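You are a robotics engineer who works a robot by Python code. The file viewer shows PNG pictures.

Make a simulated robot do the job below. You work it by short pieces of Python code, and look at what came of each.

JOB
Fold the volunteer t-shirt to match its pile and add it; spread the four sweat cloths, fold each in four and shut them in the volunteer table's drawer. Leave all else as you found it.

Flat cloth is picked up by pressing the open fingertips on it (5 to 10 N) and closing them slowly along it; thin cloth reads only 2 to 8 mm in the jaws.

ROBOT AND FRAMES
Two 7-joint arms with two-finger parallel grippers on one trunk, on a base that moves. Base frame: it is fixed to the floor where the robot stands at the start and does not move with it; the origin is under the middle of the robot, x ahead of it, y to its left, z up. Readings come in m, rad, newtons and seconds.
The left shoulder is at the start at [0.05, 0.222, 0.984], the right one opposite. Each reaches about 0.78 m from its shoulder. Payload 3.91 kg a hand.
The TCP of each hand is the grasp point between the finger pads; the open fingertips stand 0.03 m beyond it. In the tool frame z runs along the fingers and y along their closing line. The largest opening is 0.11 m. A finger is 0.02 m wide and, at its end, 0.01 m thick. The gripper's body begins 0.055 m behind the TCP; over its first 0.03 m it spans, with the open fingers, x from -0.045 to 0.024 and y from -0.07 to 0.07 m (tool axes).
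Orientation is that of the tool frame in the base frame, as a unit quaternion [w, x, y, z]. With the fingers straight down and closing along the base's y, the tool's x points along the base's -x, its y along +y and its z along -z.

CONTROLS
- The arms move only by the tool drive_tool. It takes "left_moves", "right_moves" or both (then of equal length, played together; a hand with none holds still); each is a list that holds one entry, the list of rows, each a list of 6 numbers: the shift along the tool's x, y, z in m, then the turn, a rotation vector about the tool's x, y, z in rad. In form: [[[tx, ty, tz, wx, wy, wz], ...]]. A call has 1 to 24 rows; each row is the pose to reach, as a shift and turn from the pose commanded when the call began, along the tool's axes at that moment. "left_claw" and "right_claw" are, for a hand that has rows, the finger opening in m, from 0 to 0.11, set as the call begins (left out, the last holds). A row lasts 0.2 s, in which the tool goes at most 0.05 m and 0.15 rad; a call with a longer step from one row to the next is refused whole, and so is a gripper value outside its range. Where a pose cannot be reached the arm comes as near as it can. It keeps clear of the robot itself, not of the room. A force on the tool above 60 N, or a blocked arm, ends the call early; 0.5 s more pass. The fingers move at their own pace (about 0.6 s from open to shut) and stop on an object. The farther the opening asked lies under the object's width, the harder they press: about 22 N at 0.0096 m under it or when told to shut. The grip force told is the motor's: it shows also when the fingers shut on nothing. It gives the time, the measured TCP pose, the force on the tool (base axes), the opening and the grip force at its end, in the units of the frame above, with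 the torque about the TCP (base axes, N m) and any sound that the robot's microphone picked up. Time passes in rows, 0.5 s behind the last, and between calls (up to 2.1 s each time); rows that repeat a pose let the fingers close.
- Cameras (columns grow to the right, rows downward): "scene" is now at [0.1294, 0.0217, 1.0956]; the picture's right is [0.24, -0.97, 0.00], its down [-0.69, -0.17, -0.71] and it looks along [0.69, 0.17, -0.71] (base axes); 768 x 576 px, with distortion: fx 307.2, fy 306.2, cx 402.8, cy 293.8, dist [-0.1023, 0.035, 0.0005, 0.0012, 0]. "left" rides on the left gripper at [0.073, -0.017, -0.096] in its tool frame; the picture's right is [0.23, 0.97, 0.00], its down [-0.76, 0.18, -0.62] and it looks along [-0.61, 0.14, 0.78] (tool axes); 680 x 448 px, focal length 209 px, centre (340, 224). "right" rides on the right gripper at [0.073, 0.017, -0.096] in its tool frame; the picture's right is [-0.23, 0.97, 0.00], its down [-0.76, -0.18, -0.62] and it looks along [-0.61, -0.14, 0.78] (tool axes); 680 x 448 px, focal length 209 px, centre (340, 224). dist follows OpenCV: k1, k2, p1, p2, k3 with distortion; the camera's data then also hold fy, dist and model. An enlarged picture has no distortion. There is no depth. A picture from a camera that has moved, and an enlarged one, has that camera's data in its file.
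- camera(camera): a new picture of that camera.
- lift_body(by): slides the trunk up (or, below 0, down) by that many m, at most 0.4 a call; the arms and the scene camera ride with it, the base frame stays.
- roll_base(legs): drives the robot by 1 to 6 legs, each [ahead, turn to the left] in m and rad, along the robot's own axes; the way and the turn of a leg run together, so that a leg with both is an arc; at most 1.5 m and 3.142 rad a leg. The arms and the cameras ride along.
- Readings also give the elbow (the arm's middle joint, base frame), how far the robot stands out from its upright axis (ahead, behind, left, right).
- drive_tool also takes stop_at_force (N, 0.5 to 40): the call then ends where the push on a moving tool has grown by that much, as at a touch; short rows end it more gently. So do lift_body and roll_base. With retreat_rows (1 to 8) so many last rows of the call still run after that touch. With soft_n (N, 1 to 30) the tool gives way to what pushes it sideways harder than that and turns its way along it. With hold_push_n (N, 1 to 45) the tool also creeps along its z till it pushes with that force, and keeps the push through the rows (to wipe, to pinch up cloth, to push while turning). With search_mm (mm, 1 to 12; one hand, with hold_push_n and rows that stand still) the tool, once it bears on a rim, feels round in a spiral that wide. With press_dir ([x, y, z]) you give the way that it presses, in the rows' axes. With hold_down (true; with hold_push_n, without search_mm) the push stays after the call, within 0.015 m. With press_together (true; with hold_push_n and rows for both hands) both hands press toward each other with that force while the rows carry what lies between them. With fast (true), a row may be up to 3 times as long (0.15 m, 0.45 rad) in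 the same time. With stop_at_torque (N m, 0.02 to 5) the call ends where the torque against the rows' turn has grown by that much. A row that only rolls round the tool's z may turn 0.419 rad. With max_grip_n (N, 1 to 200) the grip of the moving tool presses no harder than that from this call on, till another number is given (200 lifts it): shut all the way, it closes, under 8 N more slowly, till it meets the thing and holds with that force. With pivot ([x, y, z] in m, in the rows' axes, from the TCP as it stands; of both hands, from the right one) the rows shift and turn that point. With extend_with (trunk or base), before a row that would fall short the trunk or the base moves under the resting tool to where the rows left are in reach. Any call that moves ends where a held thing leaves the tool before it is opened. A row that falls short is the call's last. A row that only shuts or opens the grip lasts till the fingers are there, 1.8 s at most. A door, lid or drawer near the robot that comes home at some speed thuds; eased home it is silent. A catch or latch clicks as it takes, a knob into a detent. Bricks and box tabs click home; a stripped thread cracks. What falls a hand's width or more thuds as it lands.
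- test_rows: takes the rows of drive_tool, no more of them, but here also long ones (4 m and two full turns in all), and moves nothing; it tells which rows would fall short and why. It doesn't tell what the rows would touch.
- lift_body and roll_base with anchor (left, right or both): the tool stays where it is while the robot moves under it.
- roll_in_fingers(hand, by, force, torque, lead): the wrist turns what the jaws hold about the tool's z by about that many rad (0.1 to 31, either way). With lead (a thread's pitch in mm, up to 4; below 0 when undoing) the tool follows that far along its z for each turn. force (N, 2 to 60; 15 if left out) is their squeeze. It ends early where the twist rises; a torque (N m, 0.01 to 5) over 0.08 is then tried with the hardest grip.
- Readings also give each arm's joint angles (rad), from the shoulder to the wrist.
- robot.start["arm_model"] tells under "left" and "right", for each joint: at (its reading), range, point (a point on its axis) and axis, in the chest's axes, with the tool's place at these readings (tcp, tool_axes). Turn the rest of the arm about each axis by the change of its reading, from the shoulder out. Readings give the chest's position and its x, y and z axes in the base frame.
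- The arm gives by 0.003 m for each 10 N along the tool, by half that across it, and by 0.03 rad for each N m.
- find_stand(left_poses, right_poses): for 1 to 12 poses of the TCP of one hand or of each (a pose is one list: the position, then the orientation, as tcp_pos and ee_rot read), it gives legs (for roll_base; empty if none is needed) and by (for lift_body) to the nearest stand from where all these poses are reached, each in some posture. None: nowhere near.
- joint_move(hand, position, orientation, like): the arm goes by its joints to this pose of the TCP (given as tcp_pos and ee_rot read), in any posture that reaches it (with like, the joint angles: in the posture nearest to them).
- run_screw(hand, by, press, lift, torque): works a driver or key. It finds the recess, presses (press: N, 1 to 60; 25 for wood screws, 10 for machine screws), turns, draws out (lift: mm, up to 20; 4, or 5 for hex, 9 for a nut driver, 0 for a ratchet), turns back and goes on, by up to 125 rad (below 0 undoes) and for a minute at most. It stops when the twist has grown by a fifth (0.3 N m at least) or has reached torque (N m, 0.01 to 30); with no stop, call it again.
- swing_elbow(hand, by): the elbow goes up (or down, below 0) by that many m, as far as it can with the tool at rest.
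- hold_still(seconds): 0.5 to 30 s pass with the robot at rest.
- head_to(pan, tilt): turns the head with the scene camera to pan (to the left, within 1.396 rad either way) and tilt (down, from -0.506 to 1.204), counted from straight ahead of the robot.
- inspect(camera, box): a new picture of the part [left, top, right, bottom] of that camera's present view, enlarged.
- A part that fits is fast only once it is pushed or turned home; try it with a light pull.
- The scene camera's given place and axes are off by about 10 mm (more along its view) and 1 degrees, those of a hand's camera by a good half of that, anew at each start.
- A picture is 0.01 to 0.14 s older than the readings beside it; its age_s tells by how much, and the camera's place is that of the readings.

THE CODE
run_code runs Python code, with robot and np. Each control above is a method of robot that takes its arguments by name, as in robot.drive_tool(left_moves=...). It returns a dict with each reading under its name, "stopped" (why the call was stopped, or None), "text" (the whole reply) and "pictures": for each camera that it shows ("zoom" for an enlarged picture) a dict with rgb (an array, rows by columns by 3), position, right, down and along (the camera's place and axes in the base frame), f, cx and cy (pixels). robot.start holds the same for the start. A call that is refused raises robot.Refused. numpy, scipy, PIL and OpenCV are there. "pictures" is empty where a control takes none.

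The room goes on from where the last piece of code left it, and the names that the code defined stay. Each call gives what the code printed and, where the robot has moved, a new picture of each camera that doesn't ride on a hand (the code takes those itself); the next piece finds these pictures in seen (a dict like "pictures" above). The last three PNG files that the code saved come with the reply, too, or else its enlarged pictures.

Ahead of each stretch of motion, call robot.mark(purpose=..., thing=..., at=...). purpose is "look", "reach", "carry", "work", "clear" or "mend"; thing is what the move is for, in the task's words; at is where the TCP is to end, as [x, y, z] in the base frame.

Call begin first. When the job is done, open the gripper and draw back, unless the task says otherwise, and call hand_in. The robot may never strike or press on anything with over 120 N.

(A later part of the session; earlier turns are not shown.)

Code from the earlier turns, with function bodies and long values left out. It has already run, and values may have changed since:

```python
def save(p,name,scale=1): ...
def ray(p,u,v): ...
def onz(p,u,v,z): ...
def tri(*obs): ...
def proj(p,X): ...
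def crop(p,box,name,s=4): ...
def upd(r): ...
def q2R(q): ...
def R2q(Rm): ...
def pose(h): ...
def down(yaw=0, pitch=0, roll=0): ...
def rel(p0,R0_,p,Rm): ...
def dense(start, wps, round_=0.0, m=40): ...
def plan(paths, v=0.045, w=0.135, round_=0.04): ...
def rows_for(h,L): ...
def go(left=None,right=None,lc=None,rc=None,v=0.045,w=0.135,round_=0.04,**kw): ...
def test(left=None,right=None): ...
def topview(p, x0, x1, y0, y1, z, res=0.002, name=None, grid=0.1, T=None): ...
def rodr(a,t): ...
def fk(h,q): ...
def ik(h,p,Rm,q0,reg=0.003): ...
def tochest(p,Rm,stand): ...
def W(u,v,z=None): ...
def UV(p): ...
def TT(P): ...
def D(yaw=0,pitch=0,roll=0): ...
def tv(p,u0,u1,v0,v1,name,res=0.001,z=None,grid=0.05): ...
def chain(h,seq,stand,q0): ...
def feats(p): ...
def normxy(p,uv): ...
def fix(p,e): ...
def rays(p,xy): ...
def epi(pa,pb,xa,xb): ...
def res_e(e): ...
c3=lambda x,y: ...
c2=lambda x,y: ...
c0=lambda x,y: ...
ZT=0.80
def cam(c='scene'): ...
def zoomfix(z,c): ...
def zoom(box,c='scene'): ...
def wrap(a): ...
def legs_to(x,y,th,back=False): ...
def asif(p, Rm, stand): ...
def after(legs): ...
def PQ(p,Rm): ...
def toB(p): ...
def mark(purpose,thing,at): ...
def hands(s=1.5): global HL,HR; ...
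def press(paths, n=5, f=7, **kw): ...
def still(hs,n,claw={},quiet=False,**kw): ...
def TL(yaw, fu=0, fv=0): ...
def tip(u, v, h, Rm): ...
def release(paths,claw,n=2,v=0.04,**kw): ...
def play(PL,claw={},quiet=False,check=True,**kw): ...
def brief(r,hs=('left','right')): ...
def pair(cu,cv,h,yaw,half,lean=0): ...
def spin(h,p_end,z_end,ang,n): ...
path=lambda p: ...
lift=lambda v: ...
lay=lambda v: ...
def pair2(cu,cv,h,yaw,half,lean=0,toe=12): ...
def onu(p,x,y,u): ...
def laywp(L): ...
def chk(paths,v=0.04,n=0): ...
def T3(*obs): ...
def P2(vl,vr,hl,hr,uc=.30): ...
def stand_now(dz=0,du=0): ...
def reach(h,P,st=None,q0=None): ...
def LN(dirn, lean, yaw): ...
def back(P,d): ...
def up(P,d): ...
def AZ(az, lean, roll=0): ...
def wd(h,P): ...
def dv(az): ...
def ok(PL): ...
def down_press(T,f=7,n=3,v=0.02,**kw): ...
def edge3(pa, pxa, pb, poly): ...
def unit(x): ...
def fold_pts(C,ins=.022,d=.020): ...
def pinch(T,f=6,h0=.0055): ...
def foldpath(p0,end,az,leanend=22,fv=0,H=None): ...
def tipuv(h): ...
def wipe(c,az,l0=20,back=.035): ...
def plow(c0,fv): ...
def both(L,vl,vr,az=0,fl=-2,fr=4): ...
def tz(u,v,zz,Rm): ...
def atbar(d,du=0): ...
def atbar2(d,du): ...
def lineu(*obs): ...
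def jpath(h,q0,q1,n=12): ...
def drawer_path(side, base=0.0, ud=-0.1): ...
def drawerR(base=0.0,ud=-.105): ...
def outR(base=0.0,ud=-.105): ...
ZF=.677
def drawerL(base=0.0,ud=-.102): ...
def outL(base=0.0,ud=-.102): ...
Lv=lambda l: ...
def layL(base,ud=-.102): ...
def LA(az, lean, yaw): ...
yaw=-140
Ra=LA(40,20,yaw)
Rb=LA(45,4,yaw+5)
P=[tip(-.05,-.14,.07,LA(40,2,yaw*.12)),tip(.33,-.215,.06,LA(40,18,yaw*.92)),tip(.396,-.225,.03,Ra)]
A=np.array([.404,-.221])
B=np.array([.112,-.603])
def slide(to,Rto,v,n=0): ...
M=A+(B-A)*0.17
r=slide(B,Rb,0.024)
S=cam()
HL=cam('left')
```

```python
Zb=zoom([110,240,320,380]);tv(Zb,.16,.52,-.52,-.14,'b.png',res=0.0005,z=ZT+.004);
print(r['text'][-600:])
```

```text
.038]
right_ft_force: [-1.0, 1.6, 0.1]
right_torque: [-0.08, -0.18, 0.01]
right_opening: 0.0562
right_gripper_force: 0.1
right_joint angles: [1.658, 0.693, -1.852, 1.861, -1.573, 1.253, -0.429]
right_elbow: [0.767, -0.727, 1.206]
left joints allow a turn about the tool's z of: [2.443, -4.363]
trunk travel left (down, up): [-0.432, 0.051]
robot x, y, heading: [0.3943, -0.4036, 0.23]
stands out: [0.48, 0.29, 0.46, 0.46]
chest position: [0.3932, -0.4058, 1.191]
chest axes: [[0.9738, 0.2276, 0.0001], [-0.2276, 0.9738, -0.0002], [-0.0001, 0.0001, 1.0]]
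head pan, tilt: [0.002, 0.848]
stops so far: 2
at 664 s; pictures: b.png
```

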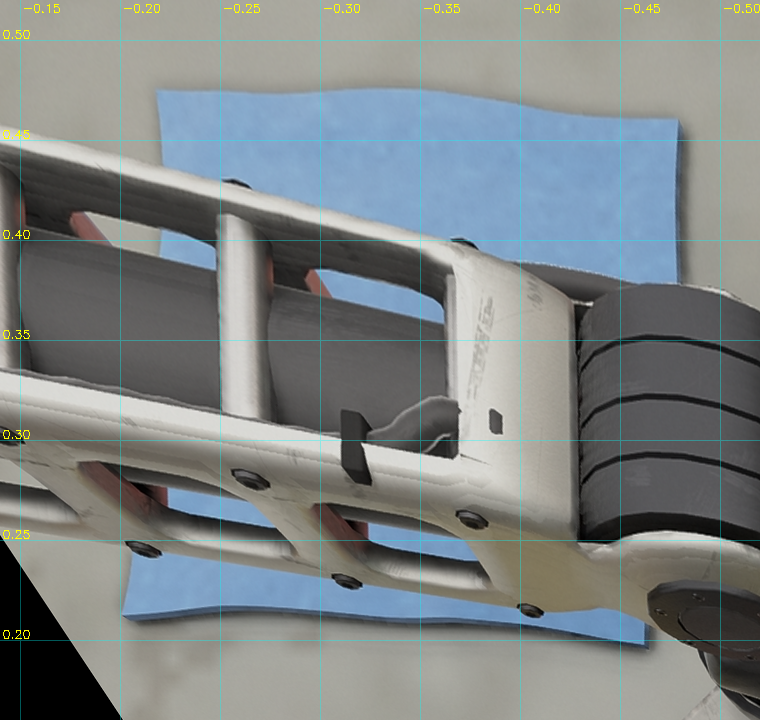

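```python
Ra=TL(-138,0,0);Rb=TL(-134.6,0,0)
A=np.array([.265,-.404]);B=np.array([.114,-.605])
mark('mend','blue sweat cloth',tip(A[0],A[1],.0045,Ra)[0])
r=go(left=[tip(A[0]-.008,A[1]-.01,.03,Ra),tip(A[0],A[1],.0045,Ra)],v=0.034,round_=.02)
mark('carry','blue sweat cloth',tip(B[0],B[1],.004,Rb)[0])
PL=plan({'left':[tip(B[0],B[1],.0045,Rb)]},v=0.022)
PL['left']=[pose('left')]*2+PL['left']
r=play(PL,hold_push_n=5)
S=cam();tv(S,-.02,.40,-.80,-.20,'b.png',res=0.0007,z=ZT+.004);
HL=cam('left');tv(HL,-.02,.40,-.80,-.20,'a.png',res=0.0007,z=ZT+.004);
```

```text
t 665.6 stopped: None | base [-0.2059 -0.7292 -0.0118] chest z 1.1902
  left tip [ 0.2652 -0.4035] h 0.0050 F [-1.7, 1.4, 1.6] open 0.1002 grip 0.0 q [1.42, 0.94, -1.91, 1.46, 1.53, -1.11, -1.85]
t 668.8 stopped: None | base [-0.2058 -0.7292 -0.0118] chest z 1.1901
  left tip [ 0.1148 -0.6045] h 0.0039 F [-0.1, 4.3, 5.7] open 0.1002 grip 0.1 q [1.31, 0.7, -1.9, 2.08, 1.13, -1.25, -0.85]
at 669 s; pictures: scene, b.png, a.png
```

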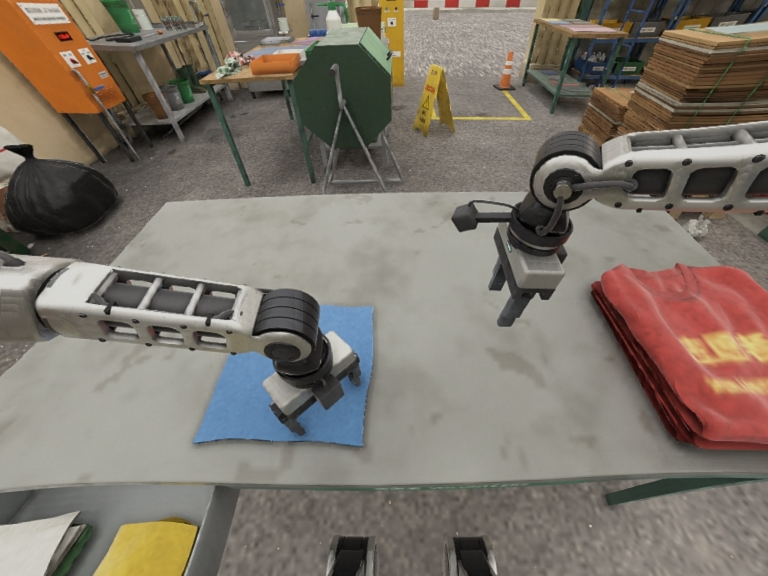

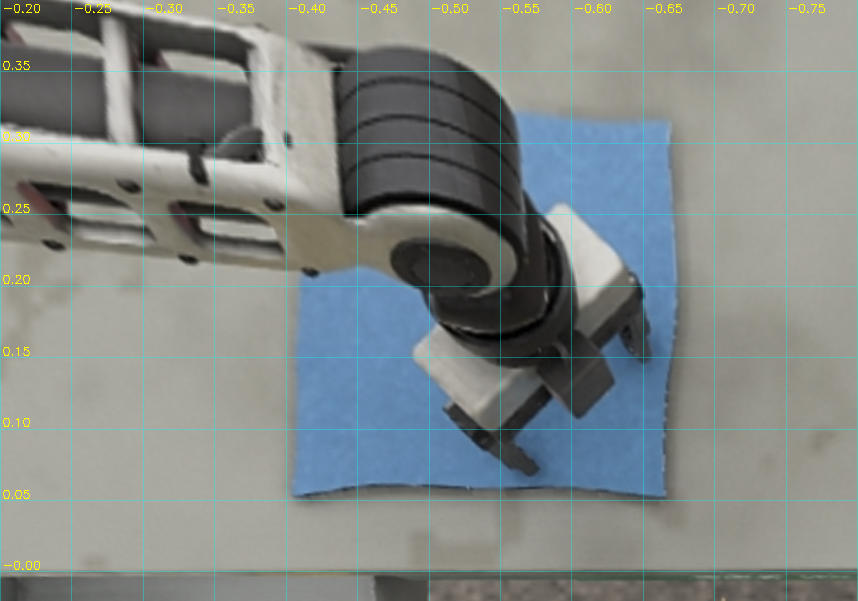

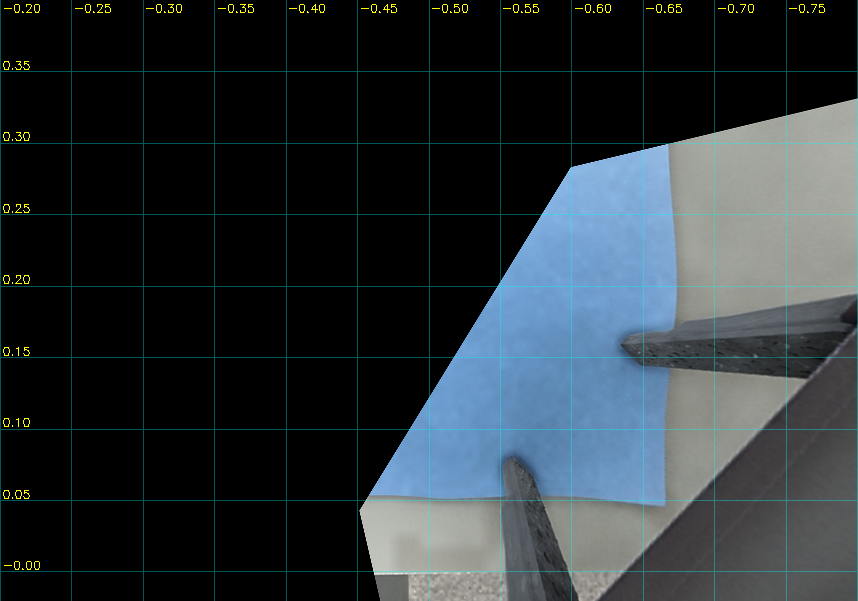

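```python
RL=TL(-90,0,-2);RR=TL(-90,0,4)
cl=(.180,-.446);cr=(.180,-.635)
mark('reach','blue sweat cloth',tip(cl[0],cl[1],.0045,RL)[0])
r=go(left=[tip(.116,-.60,.03,TL(-133,0,0)),tip(.135,-.555,.036,TL(-120,0,-.5))],right=[tip(.218,-.865,.118,RR),tip(.212,-.835,.108,RR)],round_=.015)
r=go(left=[tip(cl[0],cl[1],.025,RL)],right=[tip(cr[0],cr[1],.025,RR)],lc=0.056)
S=cam();tv(S,-.02,.40,-.80,-.20,'b.png',res=0.0007,z=ZT+.004);
HL=cam('left');tv(HL,-.02,.40,-.80,-.20,'a.png',res=0.0007,z=ZT+.004);
HR=cam('right');tv(HR,-.02,.40,-.80,-.20,'c.png',res=0.0007,z=ZT+.004);
```

```text
t 669.9 stopped: None | base [-0.2058 -0.7291 -0.0138] chest z 1.1901
  left tip [ 0.1339 -0.5552] h 0.0343 F [-1.7, 0.2, 1.0] open 0.1002 grip 0.1 q [1.36, 0.89, -1.84, 2.11, 1.23, -1.27, -0.78]
  right tip [ 0.2121 -0.8349] h 0.1075 F [0.0, 2.0, 1.8] open 0.0562 grip 0.0 q [1.62, 0.58, -1.85, 1.82, -1.57, 1.26, -0.36]
t 671.4 stopped: None | base [-0.2059 -0.7292 -0.0138] chest z 1.189
  left tip [ 0.18   -0.4457] h 0.0254 F [-0.7, -0.1, 1.5] open 0.0562 grip 0.0 q [1.37, 1.13, -1.83, 1.91, 1.35, -1.16, -0.73]
  right tip [ 0.1808 -0.6345] h 0.0249 F [2.1, 0.0, 0.6] open 0.0562 grip 0.1 q [1.42, -0.07, -1.88, 1.36, -1.66, 1.18, -0.11]
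at 671 s; pictures: scene, b.png, a.png, c.png
```

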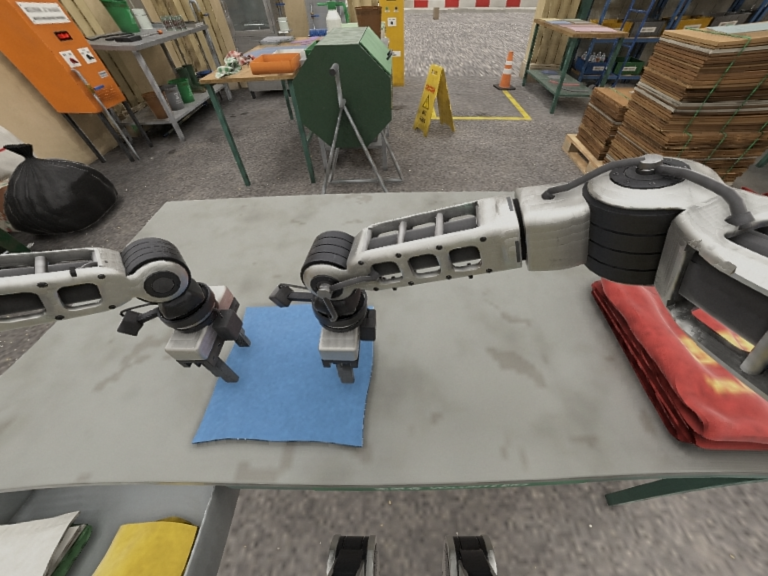

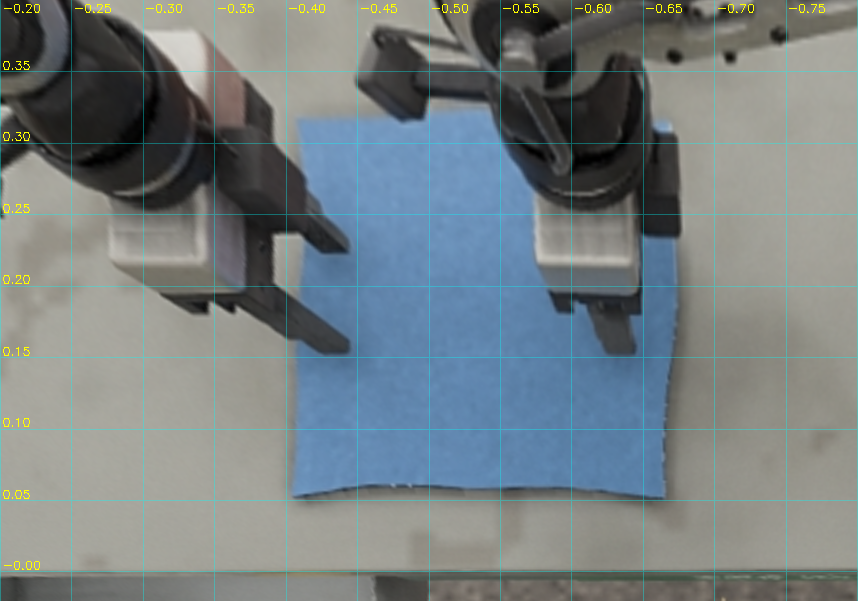

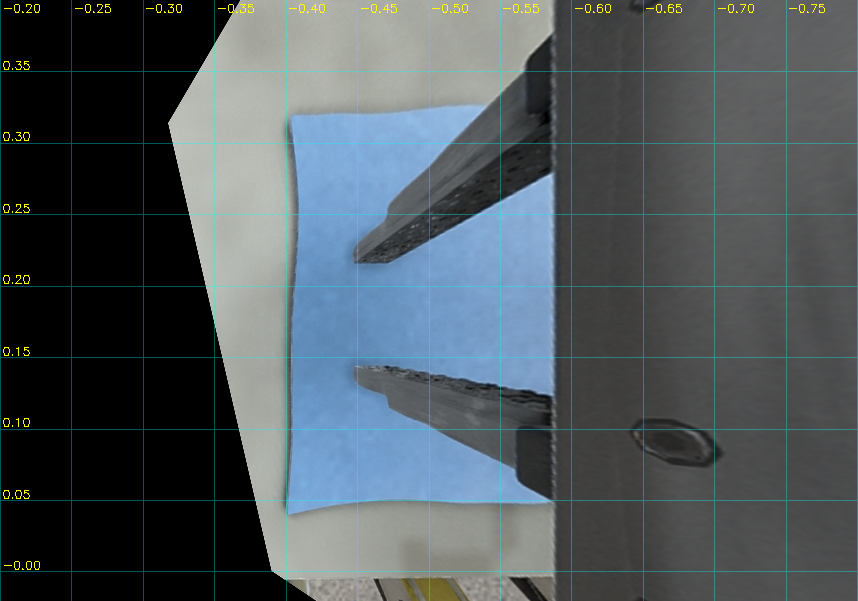

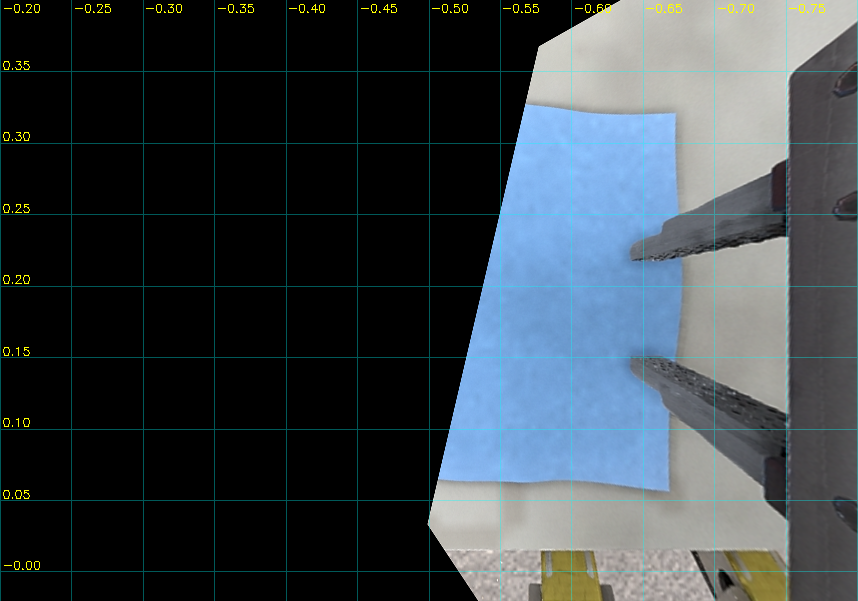

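```python
cl=(.184,-.444);cr=(.184,-.636)
r=pinch({'left':(cl,RL),'right':(cr,RR)},f=8,h0=.0045)
hands(1.0)
vl,vr=cl[1],cr[1]
if min(r['left_opening'],r['right_opening'])>0.0035:
    Lf,Rf=both([(.188,.06,6),(.207,.125,18),(.25,.135,28)],vl,vr)
    mark('work','blue sweat cloth',Lf[-1][0])
    r=go(left=Lf,right=Rf,v=0.03)
    hands(1.0)
```

```text
t 672.3 stopped: None | base [-0.2059 -0.7292 -0.0118] chest z 1.1891
  left tip [ 0.1839 -0.4446] h 0.0046 F [0.6, -0.3, 3.2] open 0.0562 grip 0.1 q [1.33, 1.09, -1.83, 1.85, 1.34, -1.12, -0.75]
  right tip [ 0.1835 -0.6365] h 0.0054 F [1.8, 2.3, 3.9] open 0.0562 grip 0.1 q [1.37, -0.07, -1.9, 1.32, -1.68, 1.15, -0.13]
t 678.5 stopped: None | base [-0.2059 -0.7292 -0.0118] chest z 1.189
  left tip [ 0.1845 -0.4454] h 0.0035 F [-0.1, 1.0, 10.3] open 0.0086 grip 5.8 q [1.32, 1.09, -1.83, 1.85, 1.34, -1.12, -0.74]
  right tip [ 0.1833 -0.6357] h 0.0046 F [1.4, 2.3, 7.8] open 0.0047 grip 21.7 q [1.37, -0.07, -1.9, 1.32, -1.68, 1.15, -0.13]
t 680.3 stopped: None | base [-0.2059 -0.7292 -0.0118] chest z 1.189
  left tip [ 0.2498 -0.4436] h 0.1323 F [1.0, 1.0, 3.1] open 0.0047 grip 21.6 q [1.45, 1.29, -1.67, 2.14, 1.04, -1.09, -0.57]
  right tip [ 0.2506 -0.6355] h 0.1329 F [-0.7, 2.5, 1.2] open 0.0047 grip 22.0 q [1.68, -0.05, -1.89, 1.6, -1.98, 1.24, 0.2]
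at 682 s; pictures: scene, h.png
```

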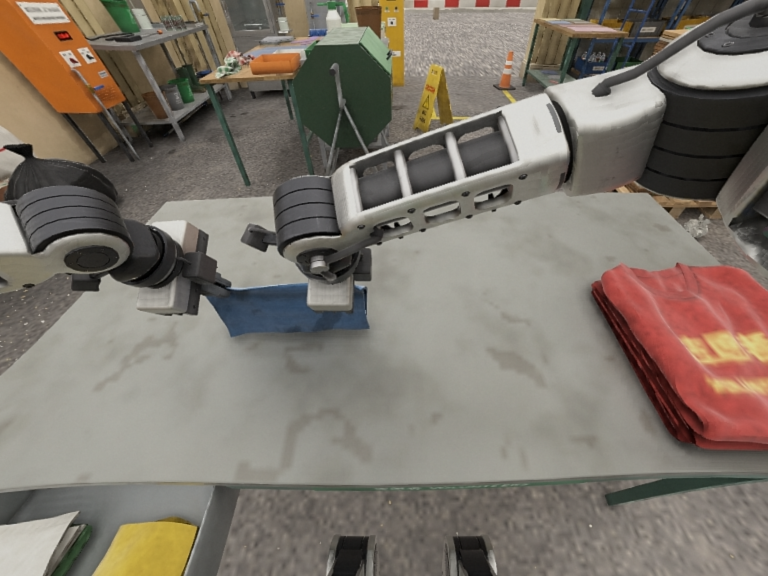

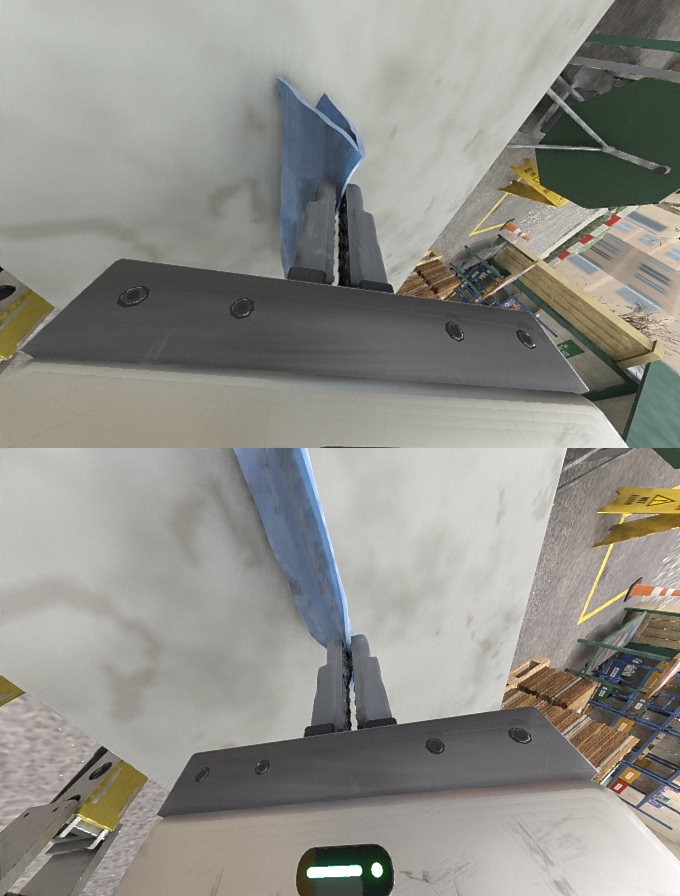

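```python
Lf,Rf=both([(.248,.108,28),(.203,.076,28),(.15,.034,28),(.113,.017,28)],vl,vr)
mark('work','blue sweat cloth',Lf[-1][0])
r=go(left=Lf,right=Rf,v=0.025)
hands(1.0)
```

```text
t 684.6 stopped: None | base [-0.2057 -0.7292 -0.0118] chest z 1.1886
  left tip [ 0.1126 -0.4447] h 0.0164 F [3.0, 1.2, 4.4] open 0.0047 grip 22.1 q [1.1, 1.45, -1.95, 2.39, 0.3, -0.92, -0.11]
  right tip [ 0.1128 -0.6361] h 0.0171 F [2.0, 2.0, 0.6] open 0.0043 grip 22.1 q [1.45, -0.21, -2.11, 1.82, -2.3, 1.34, 0.7]
at 685 s; pictures: scene, h.png
```

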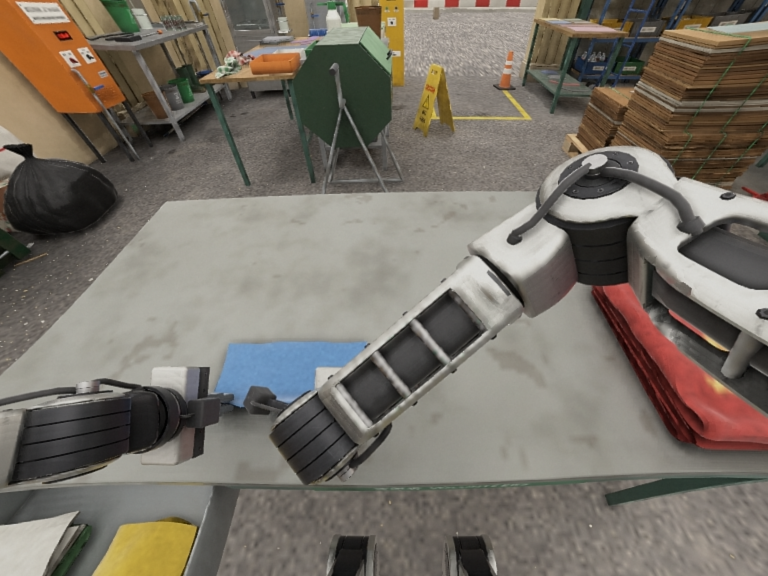

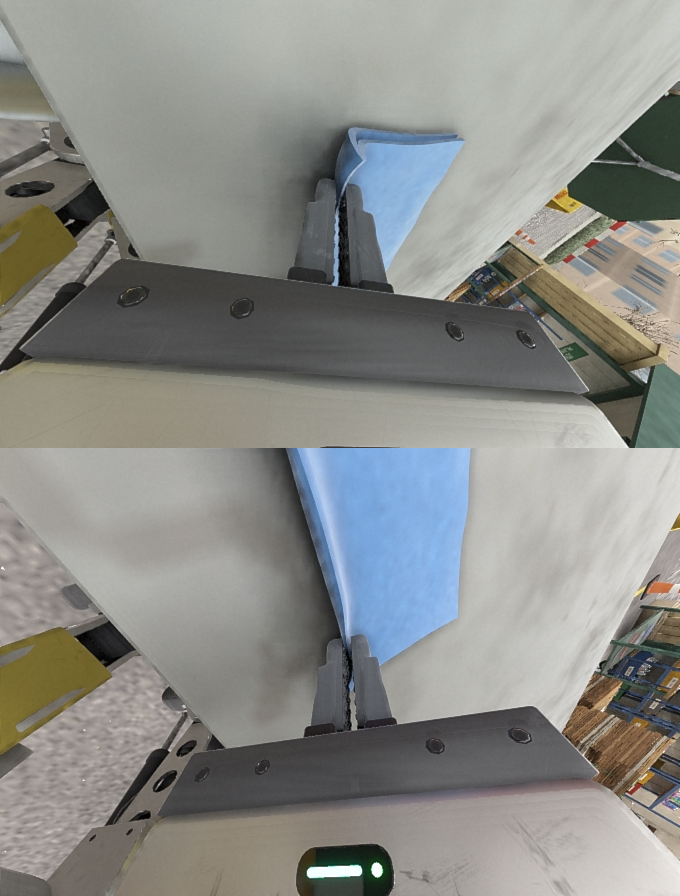

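```python
Lf,Rf=both([(.103,.034,22),(.098,.07,10)],vl,vr)
mark('clear','blue sweat cloth',Lf[-1][0])
r=release({'left':Lf,'right':Rf},0.035,n=1,v=0.025)
R2=TL(0,0,0)
PLf=[tip(.13,-.47,.08,TL(-45,4,0)),tip(.16,-.538,.05,R2)];PRt=[tip(.15,-.77,.125,TL(-90,6,4)),tip(.19,-.90,.17,TL(-90,2,4))]
print(chk({'left':PLf,'right':PRt}))
mark('reach','blue sweat cloth',tip(.158,-.538,.0075,R2)[0])
r=go(left=PLf,right=PRt,lc=0.06,rc=0.08)
HL=cam('left');save(HL,'l.png',1.3)
tv(HL,.04,.32,-.72,-.36,'a.png',res=0.0005,z=ZT+.008);
S=cam();tv(S,-.02,.40,-.80,-.20,'b.png',res=0.0007,z=ZT+.008);
```

```text
t 686.2 stopped: None | base [-0.2058 -0.7292 -0.0118] chest z 1.1885
  left tip [ 0.099  -0.4436] h 0.0697 F [-0.3, 0.6, 1.3] open 0.0343 grip 0.1 q [1.32, 1.47, -1.77, 2.4, 1.08, -1.17, -0.54]
  right tip [ 0.0979 -0.6369] h 0.0696 F [1.0, 2.4, -1.0] open 0.0355 grip 0.1 q [1.52, -0.06, -1.88, 1.84, -1.9, 1.28, 0.41]
ok 12
t 689.2 stopped: None | base [-0.2058 -0.7291 -0.0118] chest z 1.1897
  left tip [ 0.1592 -0.5374] h 0.0499 F [-2.1, 1.5, 1.5] open 0.0597 grip 0.0 q [1.28, 0.93, -1.66, 2.05, 1.26, -1.37, 1.18]
  right tip [ 0.1896 -0.8993] h 0.1717 F [0.8, 1.6, -0.6] open 0.08 grip 0.0 q [1.77, 0.85, -1.8, 2.03, -1.49, 1.36, -0.42]
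at 689 s; pictures: scene, l.png, a.png, b.png
```

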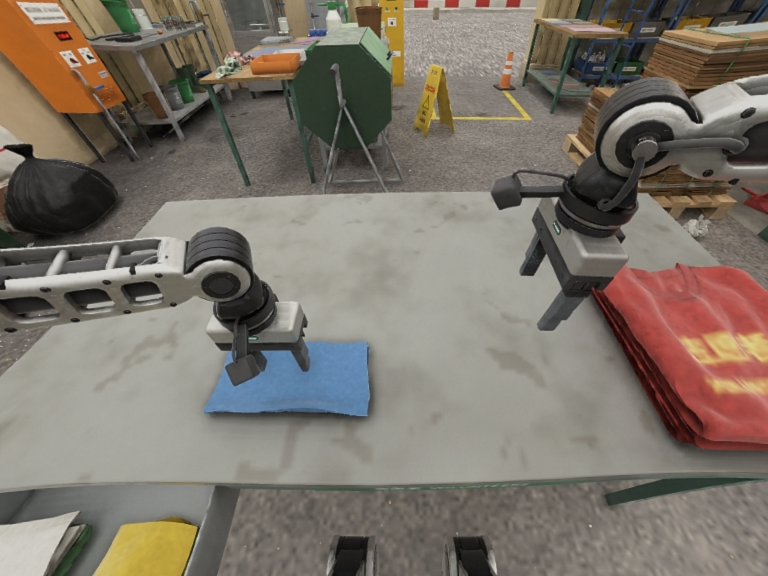

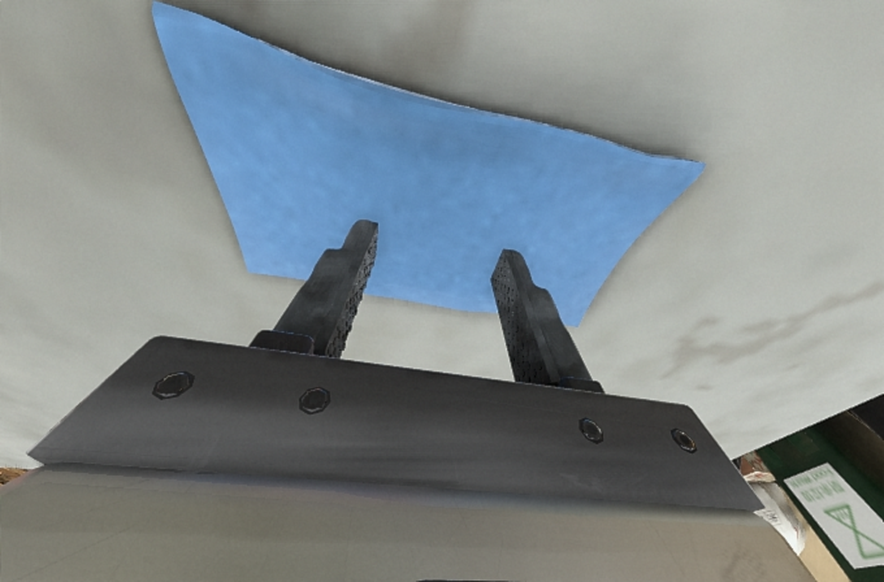

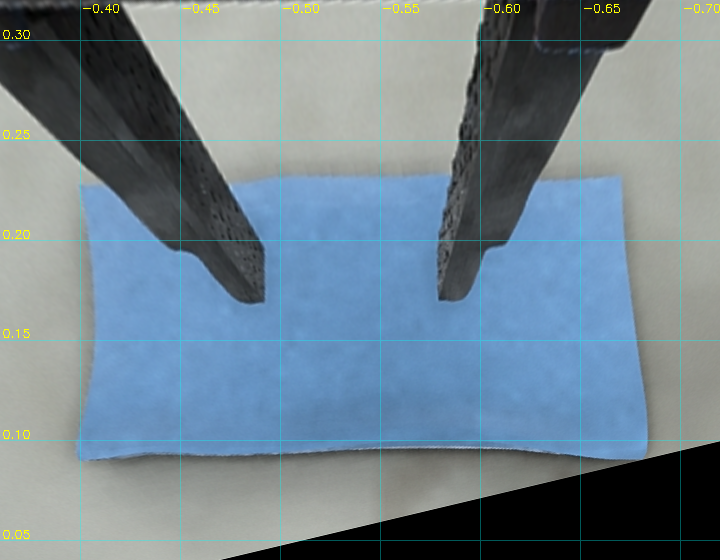

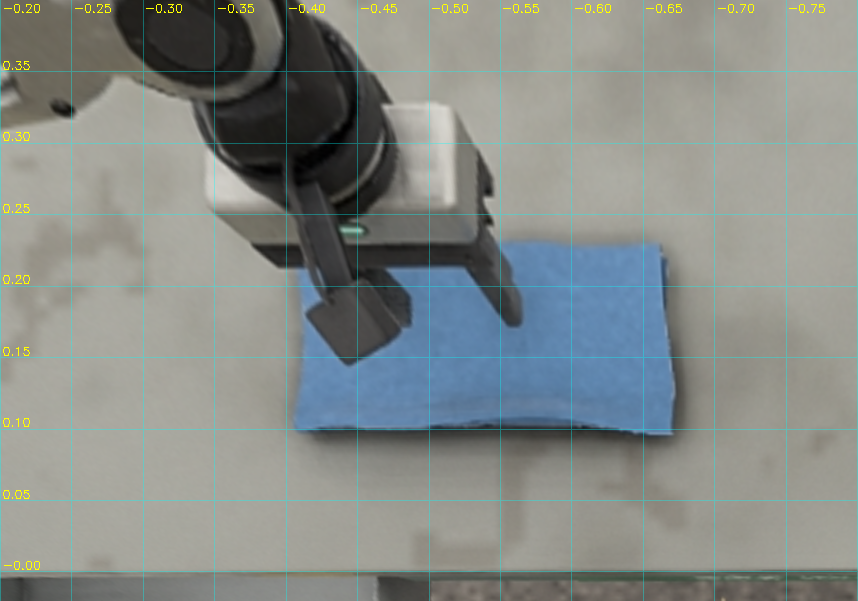

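```python
r=pinch({'left':((.155,-.5395),R2)},f=9,h0=.0075)
HL=cam('left');save(HL,'l.png',1.3)
if r['left_opening']>0.009:
    mark('work','blue sweat cloth',tip(.16,-.48,.15,R2)[0])
    r=go(left=[tip(.155,-.538,.08,R2),tip(.16,-.48,.15,R2)],v=0.03)
    Z=zoom([165,270,305,410]);save(Z,'z.png',1.0)
    Z2=zoom([250,50,440,240],'left');save(Z2,'z2.png',1.0)
```

```text
t 690.2 stopped: None | base [-0.2058 -0.7292 -0.0118] chest z 1.1897
  left tip [ 0.1558 -0.5401] h 0.0082 F [-0.3, 0.7, 3.7] open 0.0597 grip 0.0 q [1.2, 0.9, -1.7, 2.0, 1.17, -1.29, 1.18]
t 692.6 stopped: None | base [-0.2058 -0.7292 -0.0118] chest z 1.1897
  left tip [ 0.156 -0.54 ] h 0.0080 F [0.0, 0.3, 8.9] open 0.0109 grip 21.6 q [1.19, 0.9, -1.7, 2.0, 1.17, -1.3, 1.18]
t 694.3 stopped: None | base [-0.2058 -0.7292 -0.0118] chest z 1.1897
  left tip [ 0.1598 -0.4798] h 0.1469 F [-0.6, 1.1, -0.3] open 0.0094 grip 22.1 q [1.43, 1.15, -1.49, 2.14, 1.49, -1.56, 1.0]
at 696 s; pictures: scene, l.png, z.png, z2.png
```

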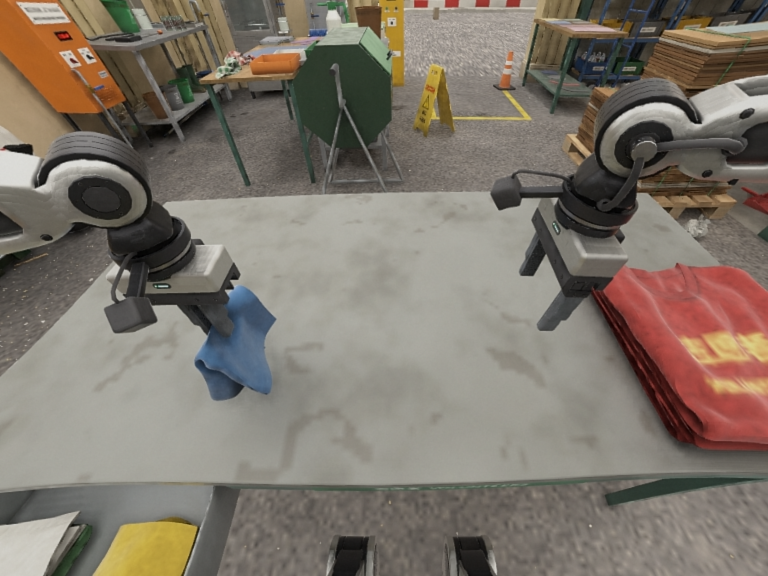

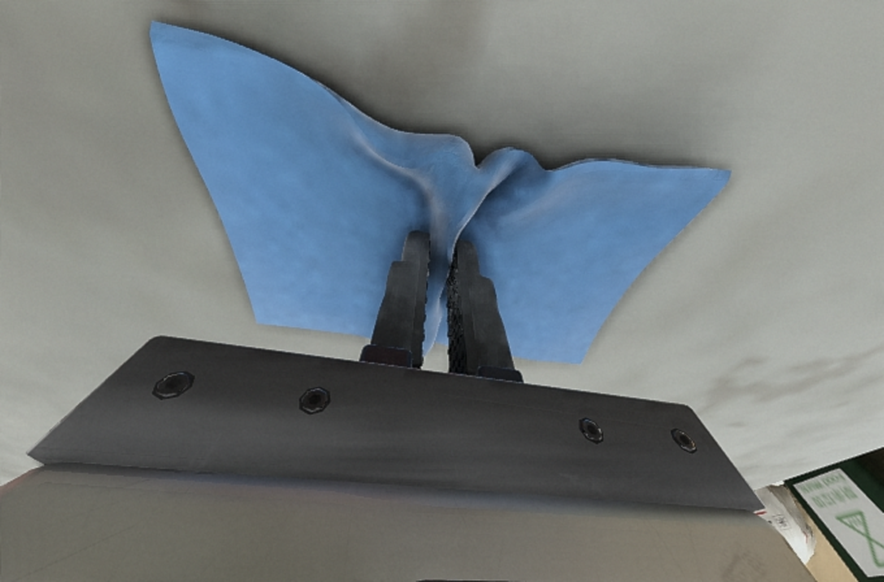

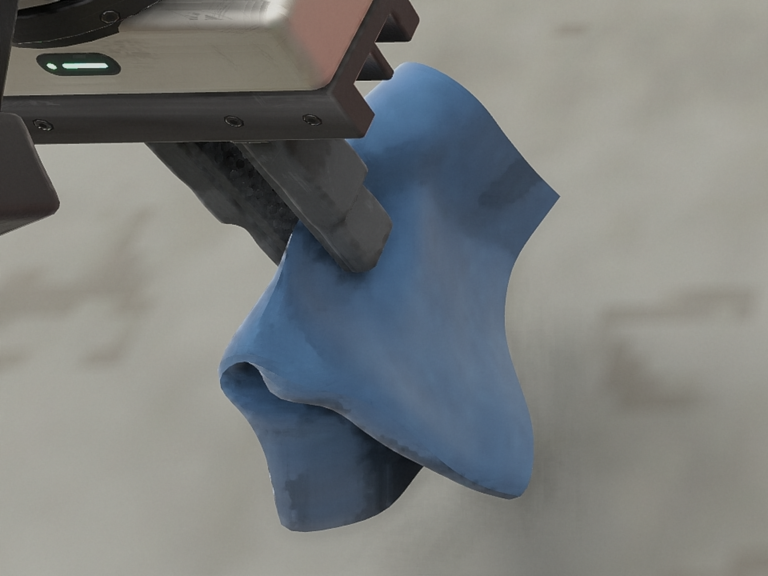

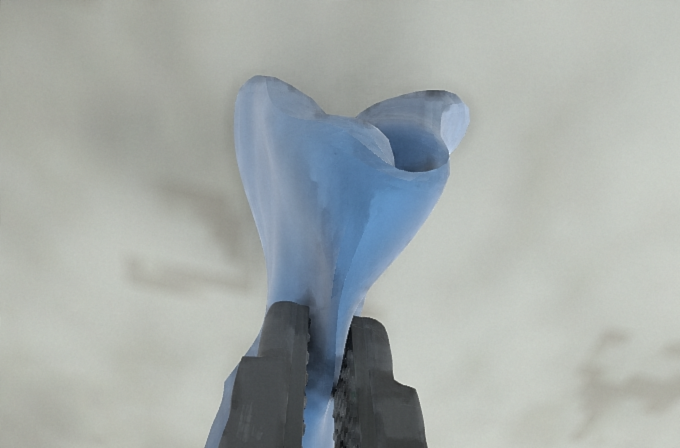

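```python
t=np.r_[tipuv('left'),0.1469]
for n,a,b in [('right near corner',(515,497),(258,76)),('left near corner',(292,530),(445,91)),('left near corner b',(292,530),(466,105)),('apex',(222,372),(445,168))]:
    x,e=T3((Z,*a),(Z2,*b));print(n,(x-t).round(3),e)
print('far corner',[(onu(Z,559,196,u)-t).round(3) for u in (.22,.235,.25)])
print('ridge far end',[(onu(Z,410,63,u)-t).round(3) for u in (.22,.235,.25)])
```

```text
right near corner [-0.049 -0.04  -0.097] [0.0017 0.0017]
left near corner [-0.063  0.028 -0.083] [0.0007 0.0007]
left near corner b [-0.058  0.04  -0.099] [0.0013 0.0013]
apex [-0.052  0.012  0.007] [0.0024 0.0024]
far corner [array([ 0.06 , -0.043, -0.054]), array([ 0.075, -0.032, -0.074]), array([ 0.09 , -0.022, -0.094])]
ridge far end [array([ 0.06 , -0.017,  0.026]), array([ 0.075, -0.005,  0.01 ]), array([ 0.09 ,  0.007, -0.006])]
at 696 s; pictures: none, as the robot has not moved
```

```python
ud=-.114
way=[tip(.0,-.37,.14,Lv(5)),tip(-.105,-.325,.12,Lv(13)),tz(ud,-.35,.848,Lv(22)),tz(ud,-.407,.822,Lv(27))]
lay1=[tz(ud,-.404,.787,Lv(27)),tz(ud,-.36,.783,Lv(26)),tz(ud,-.32,.77,Lv(24))]
lay2=[tz(ud,-.289,.747,Lv(22)),tz(ud,-.275,.727,Lv(20))]
print([round(float(wd('left',p)),3) for p in way+lay1+lay2])
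c=chk({'left':way+lay1+lay2},v=.03);print(c)
if c.startswith('ok'):
    mark('carry','blue sweat cloth',lay2[-1][0])
    r=go(left=way,v=.032,round_=.03)
    HL=cam('left');save(HL,'l.png',2)
```

```text
[0.221, 0.244, 0.28, 0.267, 0.293, 0.324, 0.355, 0.386, 0.402]
ok 21
t 700.5 stopped: None | base [-0.2057 -0.7292 -0.0118] chest z 1.1895
  left tip [-0.1143 -0.4065] h 0.0227 F [-1.3, 0.7, 2.5] open 0.0094 grip 21.7 q [1.33, 2.22, -2.27, 2.33, 1.61, -0.82, -0.14]
at 701 s; pictures: scene, l.png
```

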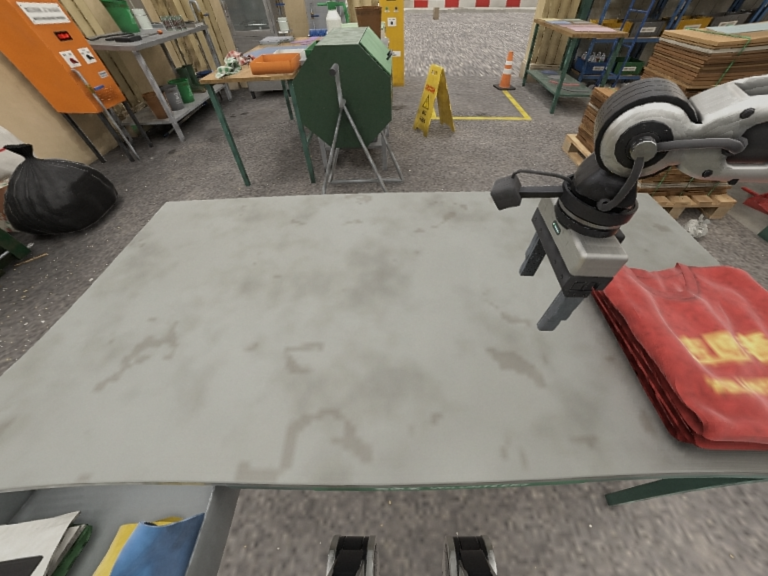

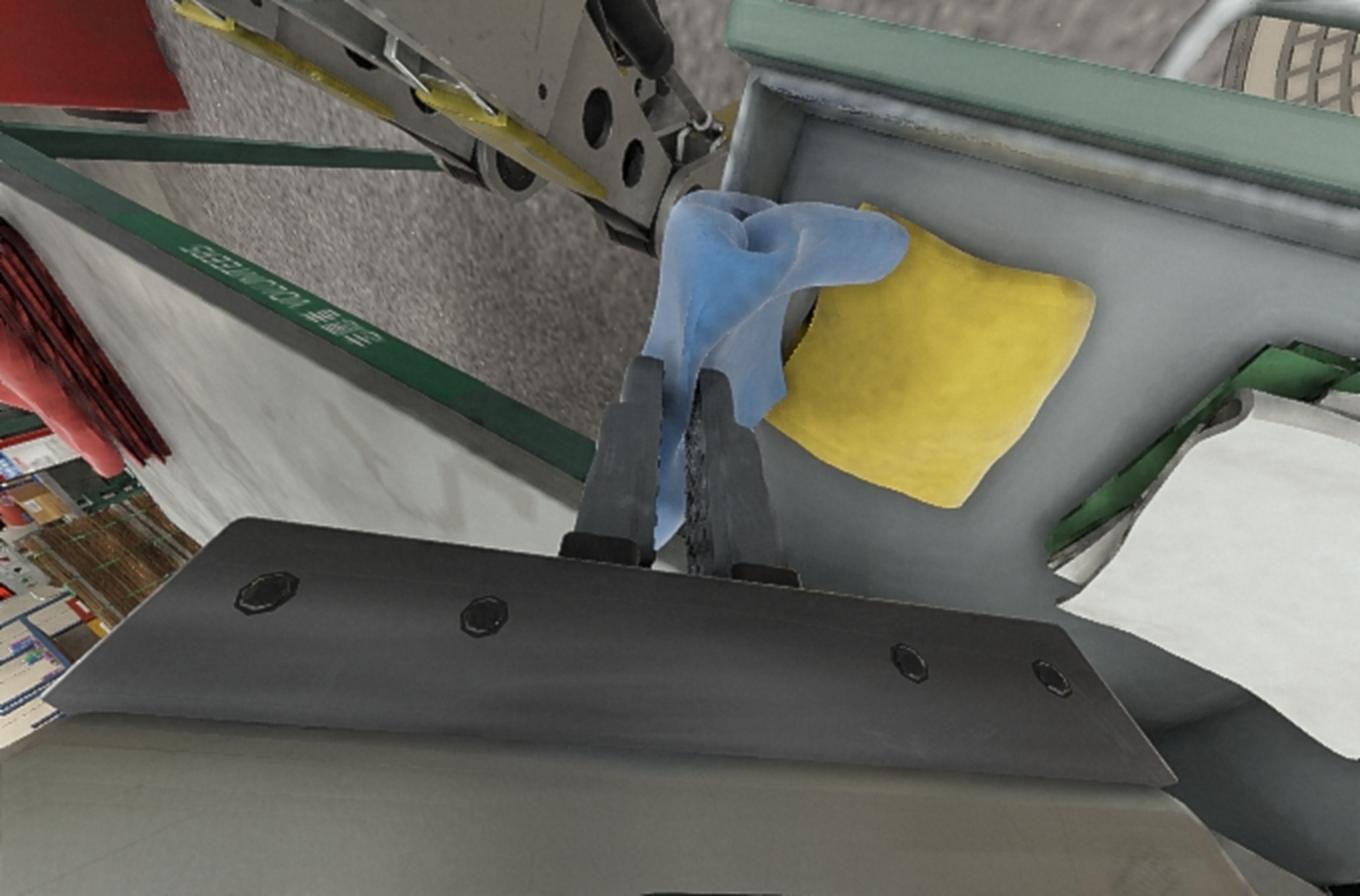

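```python
for z in (.72,.73):
    print(z,'left near',UV(onz(HL,908/2,243/2,z)).round(3),'far',UV(onz(HL,785/2,395/2,z)).round(3),UV(onz(HL,750/2,428/2,z)).round(3),'right near?',UV(onz(HL,745/2,205/2,z)).round(3))
print('wall top',UV(onz(HL,724/2,185/2,.757)).round(3),UV(onz(HL,755/2,75/2,.757)).round(3),'floor corner',UV(onz(HL,805/2,115/2,ZF)).round(3))
print('yellow',[UV(onz(HL,x/2,y/2,.697)).round(3).tolist() for x,y in [(865,205),(1095,295),(958,507),(770,420)]])
Z2=zoom([300,60,480,240],'left');save(Z2,'z2.png',1.4)
Z=zoom([80,495,240,576]);save(Z,'z.png',1.2)
```

```text
0.72 left near [-0.168 -0.36 ] far [-0.08  -0.381] [-0.05  -0.392] right near? [-0.162 -0.435]
0.73 left near [-0.169 -0.36 ] far [-0.085 -0.38 ] [-0.056 -0.391] right near? [-0.163 -0.432]
wall top [-0.17  -0.434] [-0.204 -0.433] floor corner [-0.202 -0.432]
yellow [[-0.175, -0.385], [-0.169, -0.28], [-0.048, -0.263], [-0.048, -0.384]]
at 702 s; pictures: z2.png, z.png
```

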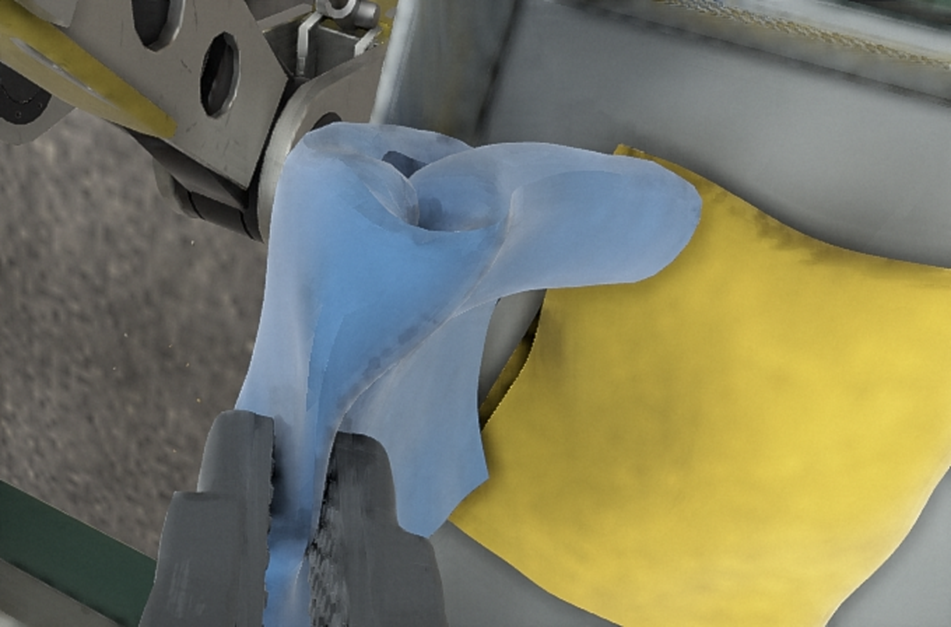

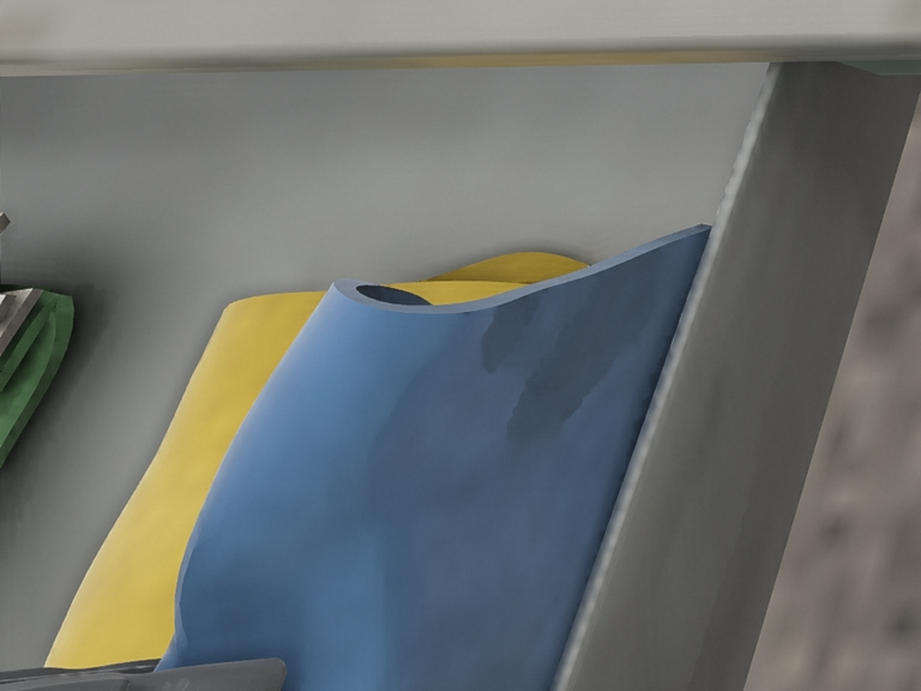

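```python
lay1=[tz(ud,-.405,.786,Lv(27)),tz(ud,-.358,.782,Lv(26)),tz(ud,-.315,.769,Lv(24))]
r=go(left=lay1,v=.018,round_=.012)
HL=cam('left');save(HL,'l.png',2)
```

```text
t 703.3 stopped: None | base [-0.2057 -0.7292 -0.0118] chest z 1.1889
  left tip [-0.1142 -0.3143] h -0.0315 F [0.4, -1.9, 2.4] open 0.0094 grip 22.4 q [1.34, 2.07, -2.34, 1.95, 1.87, -0.74, -0.49]
at 704 s; pictures: scene, l.png
```

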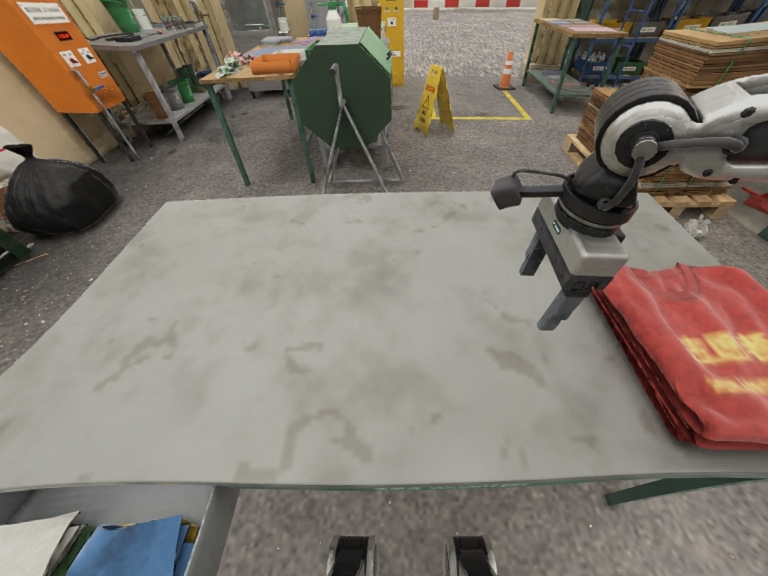

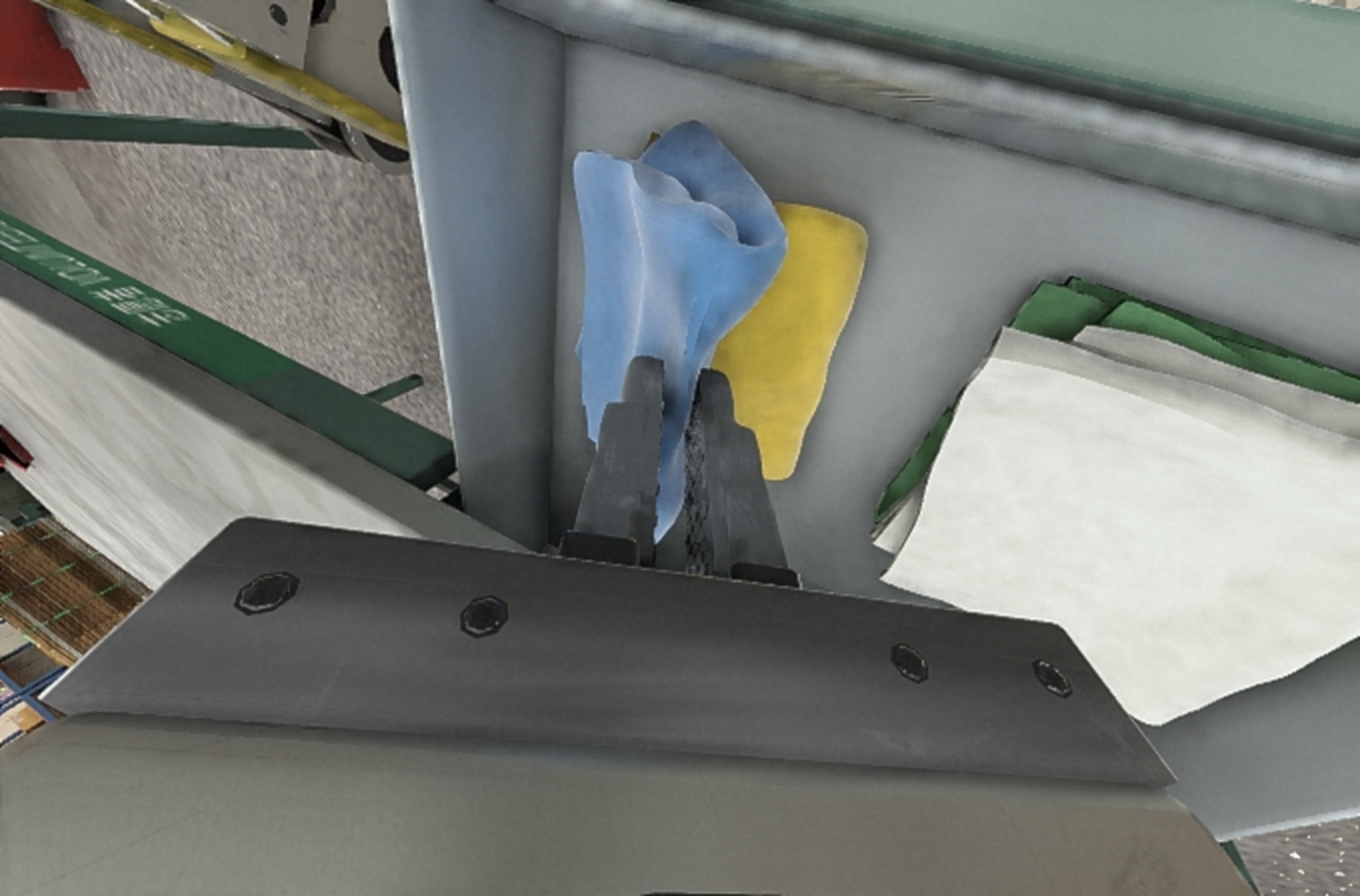

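```python
lay2=[tz(ud,-.283,.747,Lv(22)),tz(ud,-.267,.726,Lv(20))]
r=go(left=lay2,v=.018,round_=.012)
HL=cam('left');save(HL,'l.png',2)
Z=zoom([20,490,230,576]);save(Z,'z.png',1.2)
```

```text
t 704.8 stopped: None | base [-0.2058 -0.7292 -0.0118] chest z 1.1898
  left tip [-0.1132 -0.2671] h -0.0730 F [0.2, 0.2, 3.7] open 0.0094 grip 22.4 q [1.49, 1.96, -2.53, 1.73, 1.94, -0.68, -0.6]
at 705 s; pictures: scene, l.png, z.png
```

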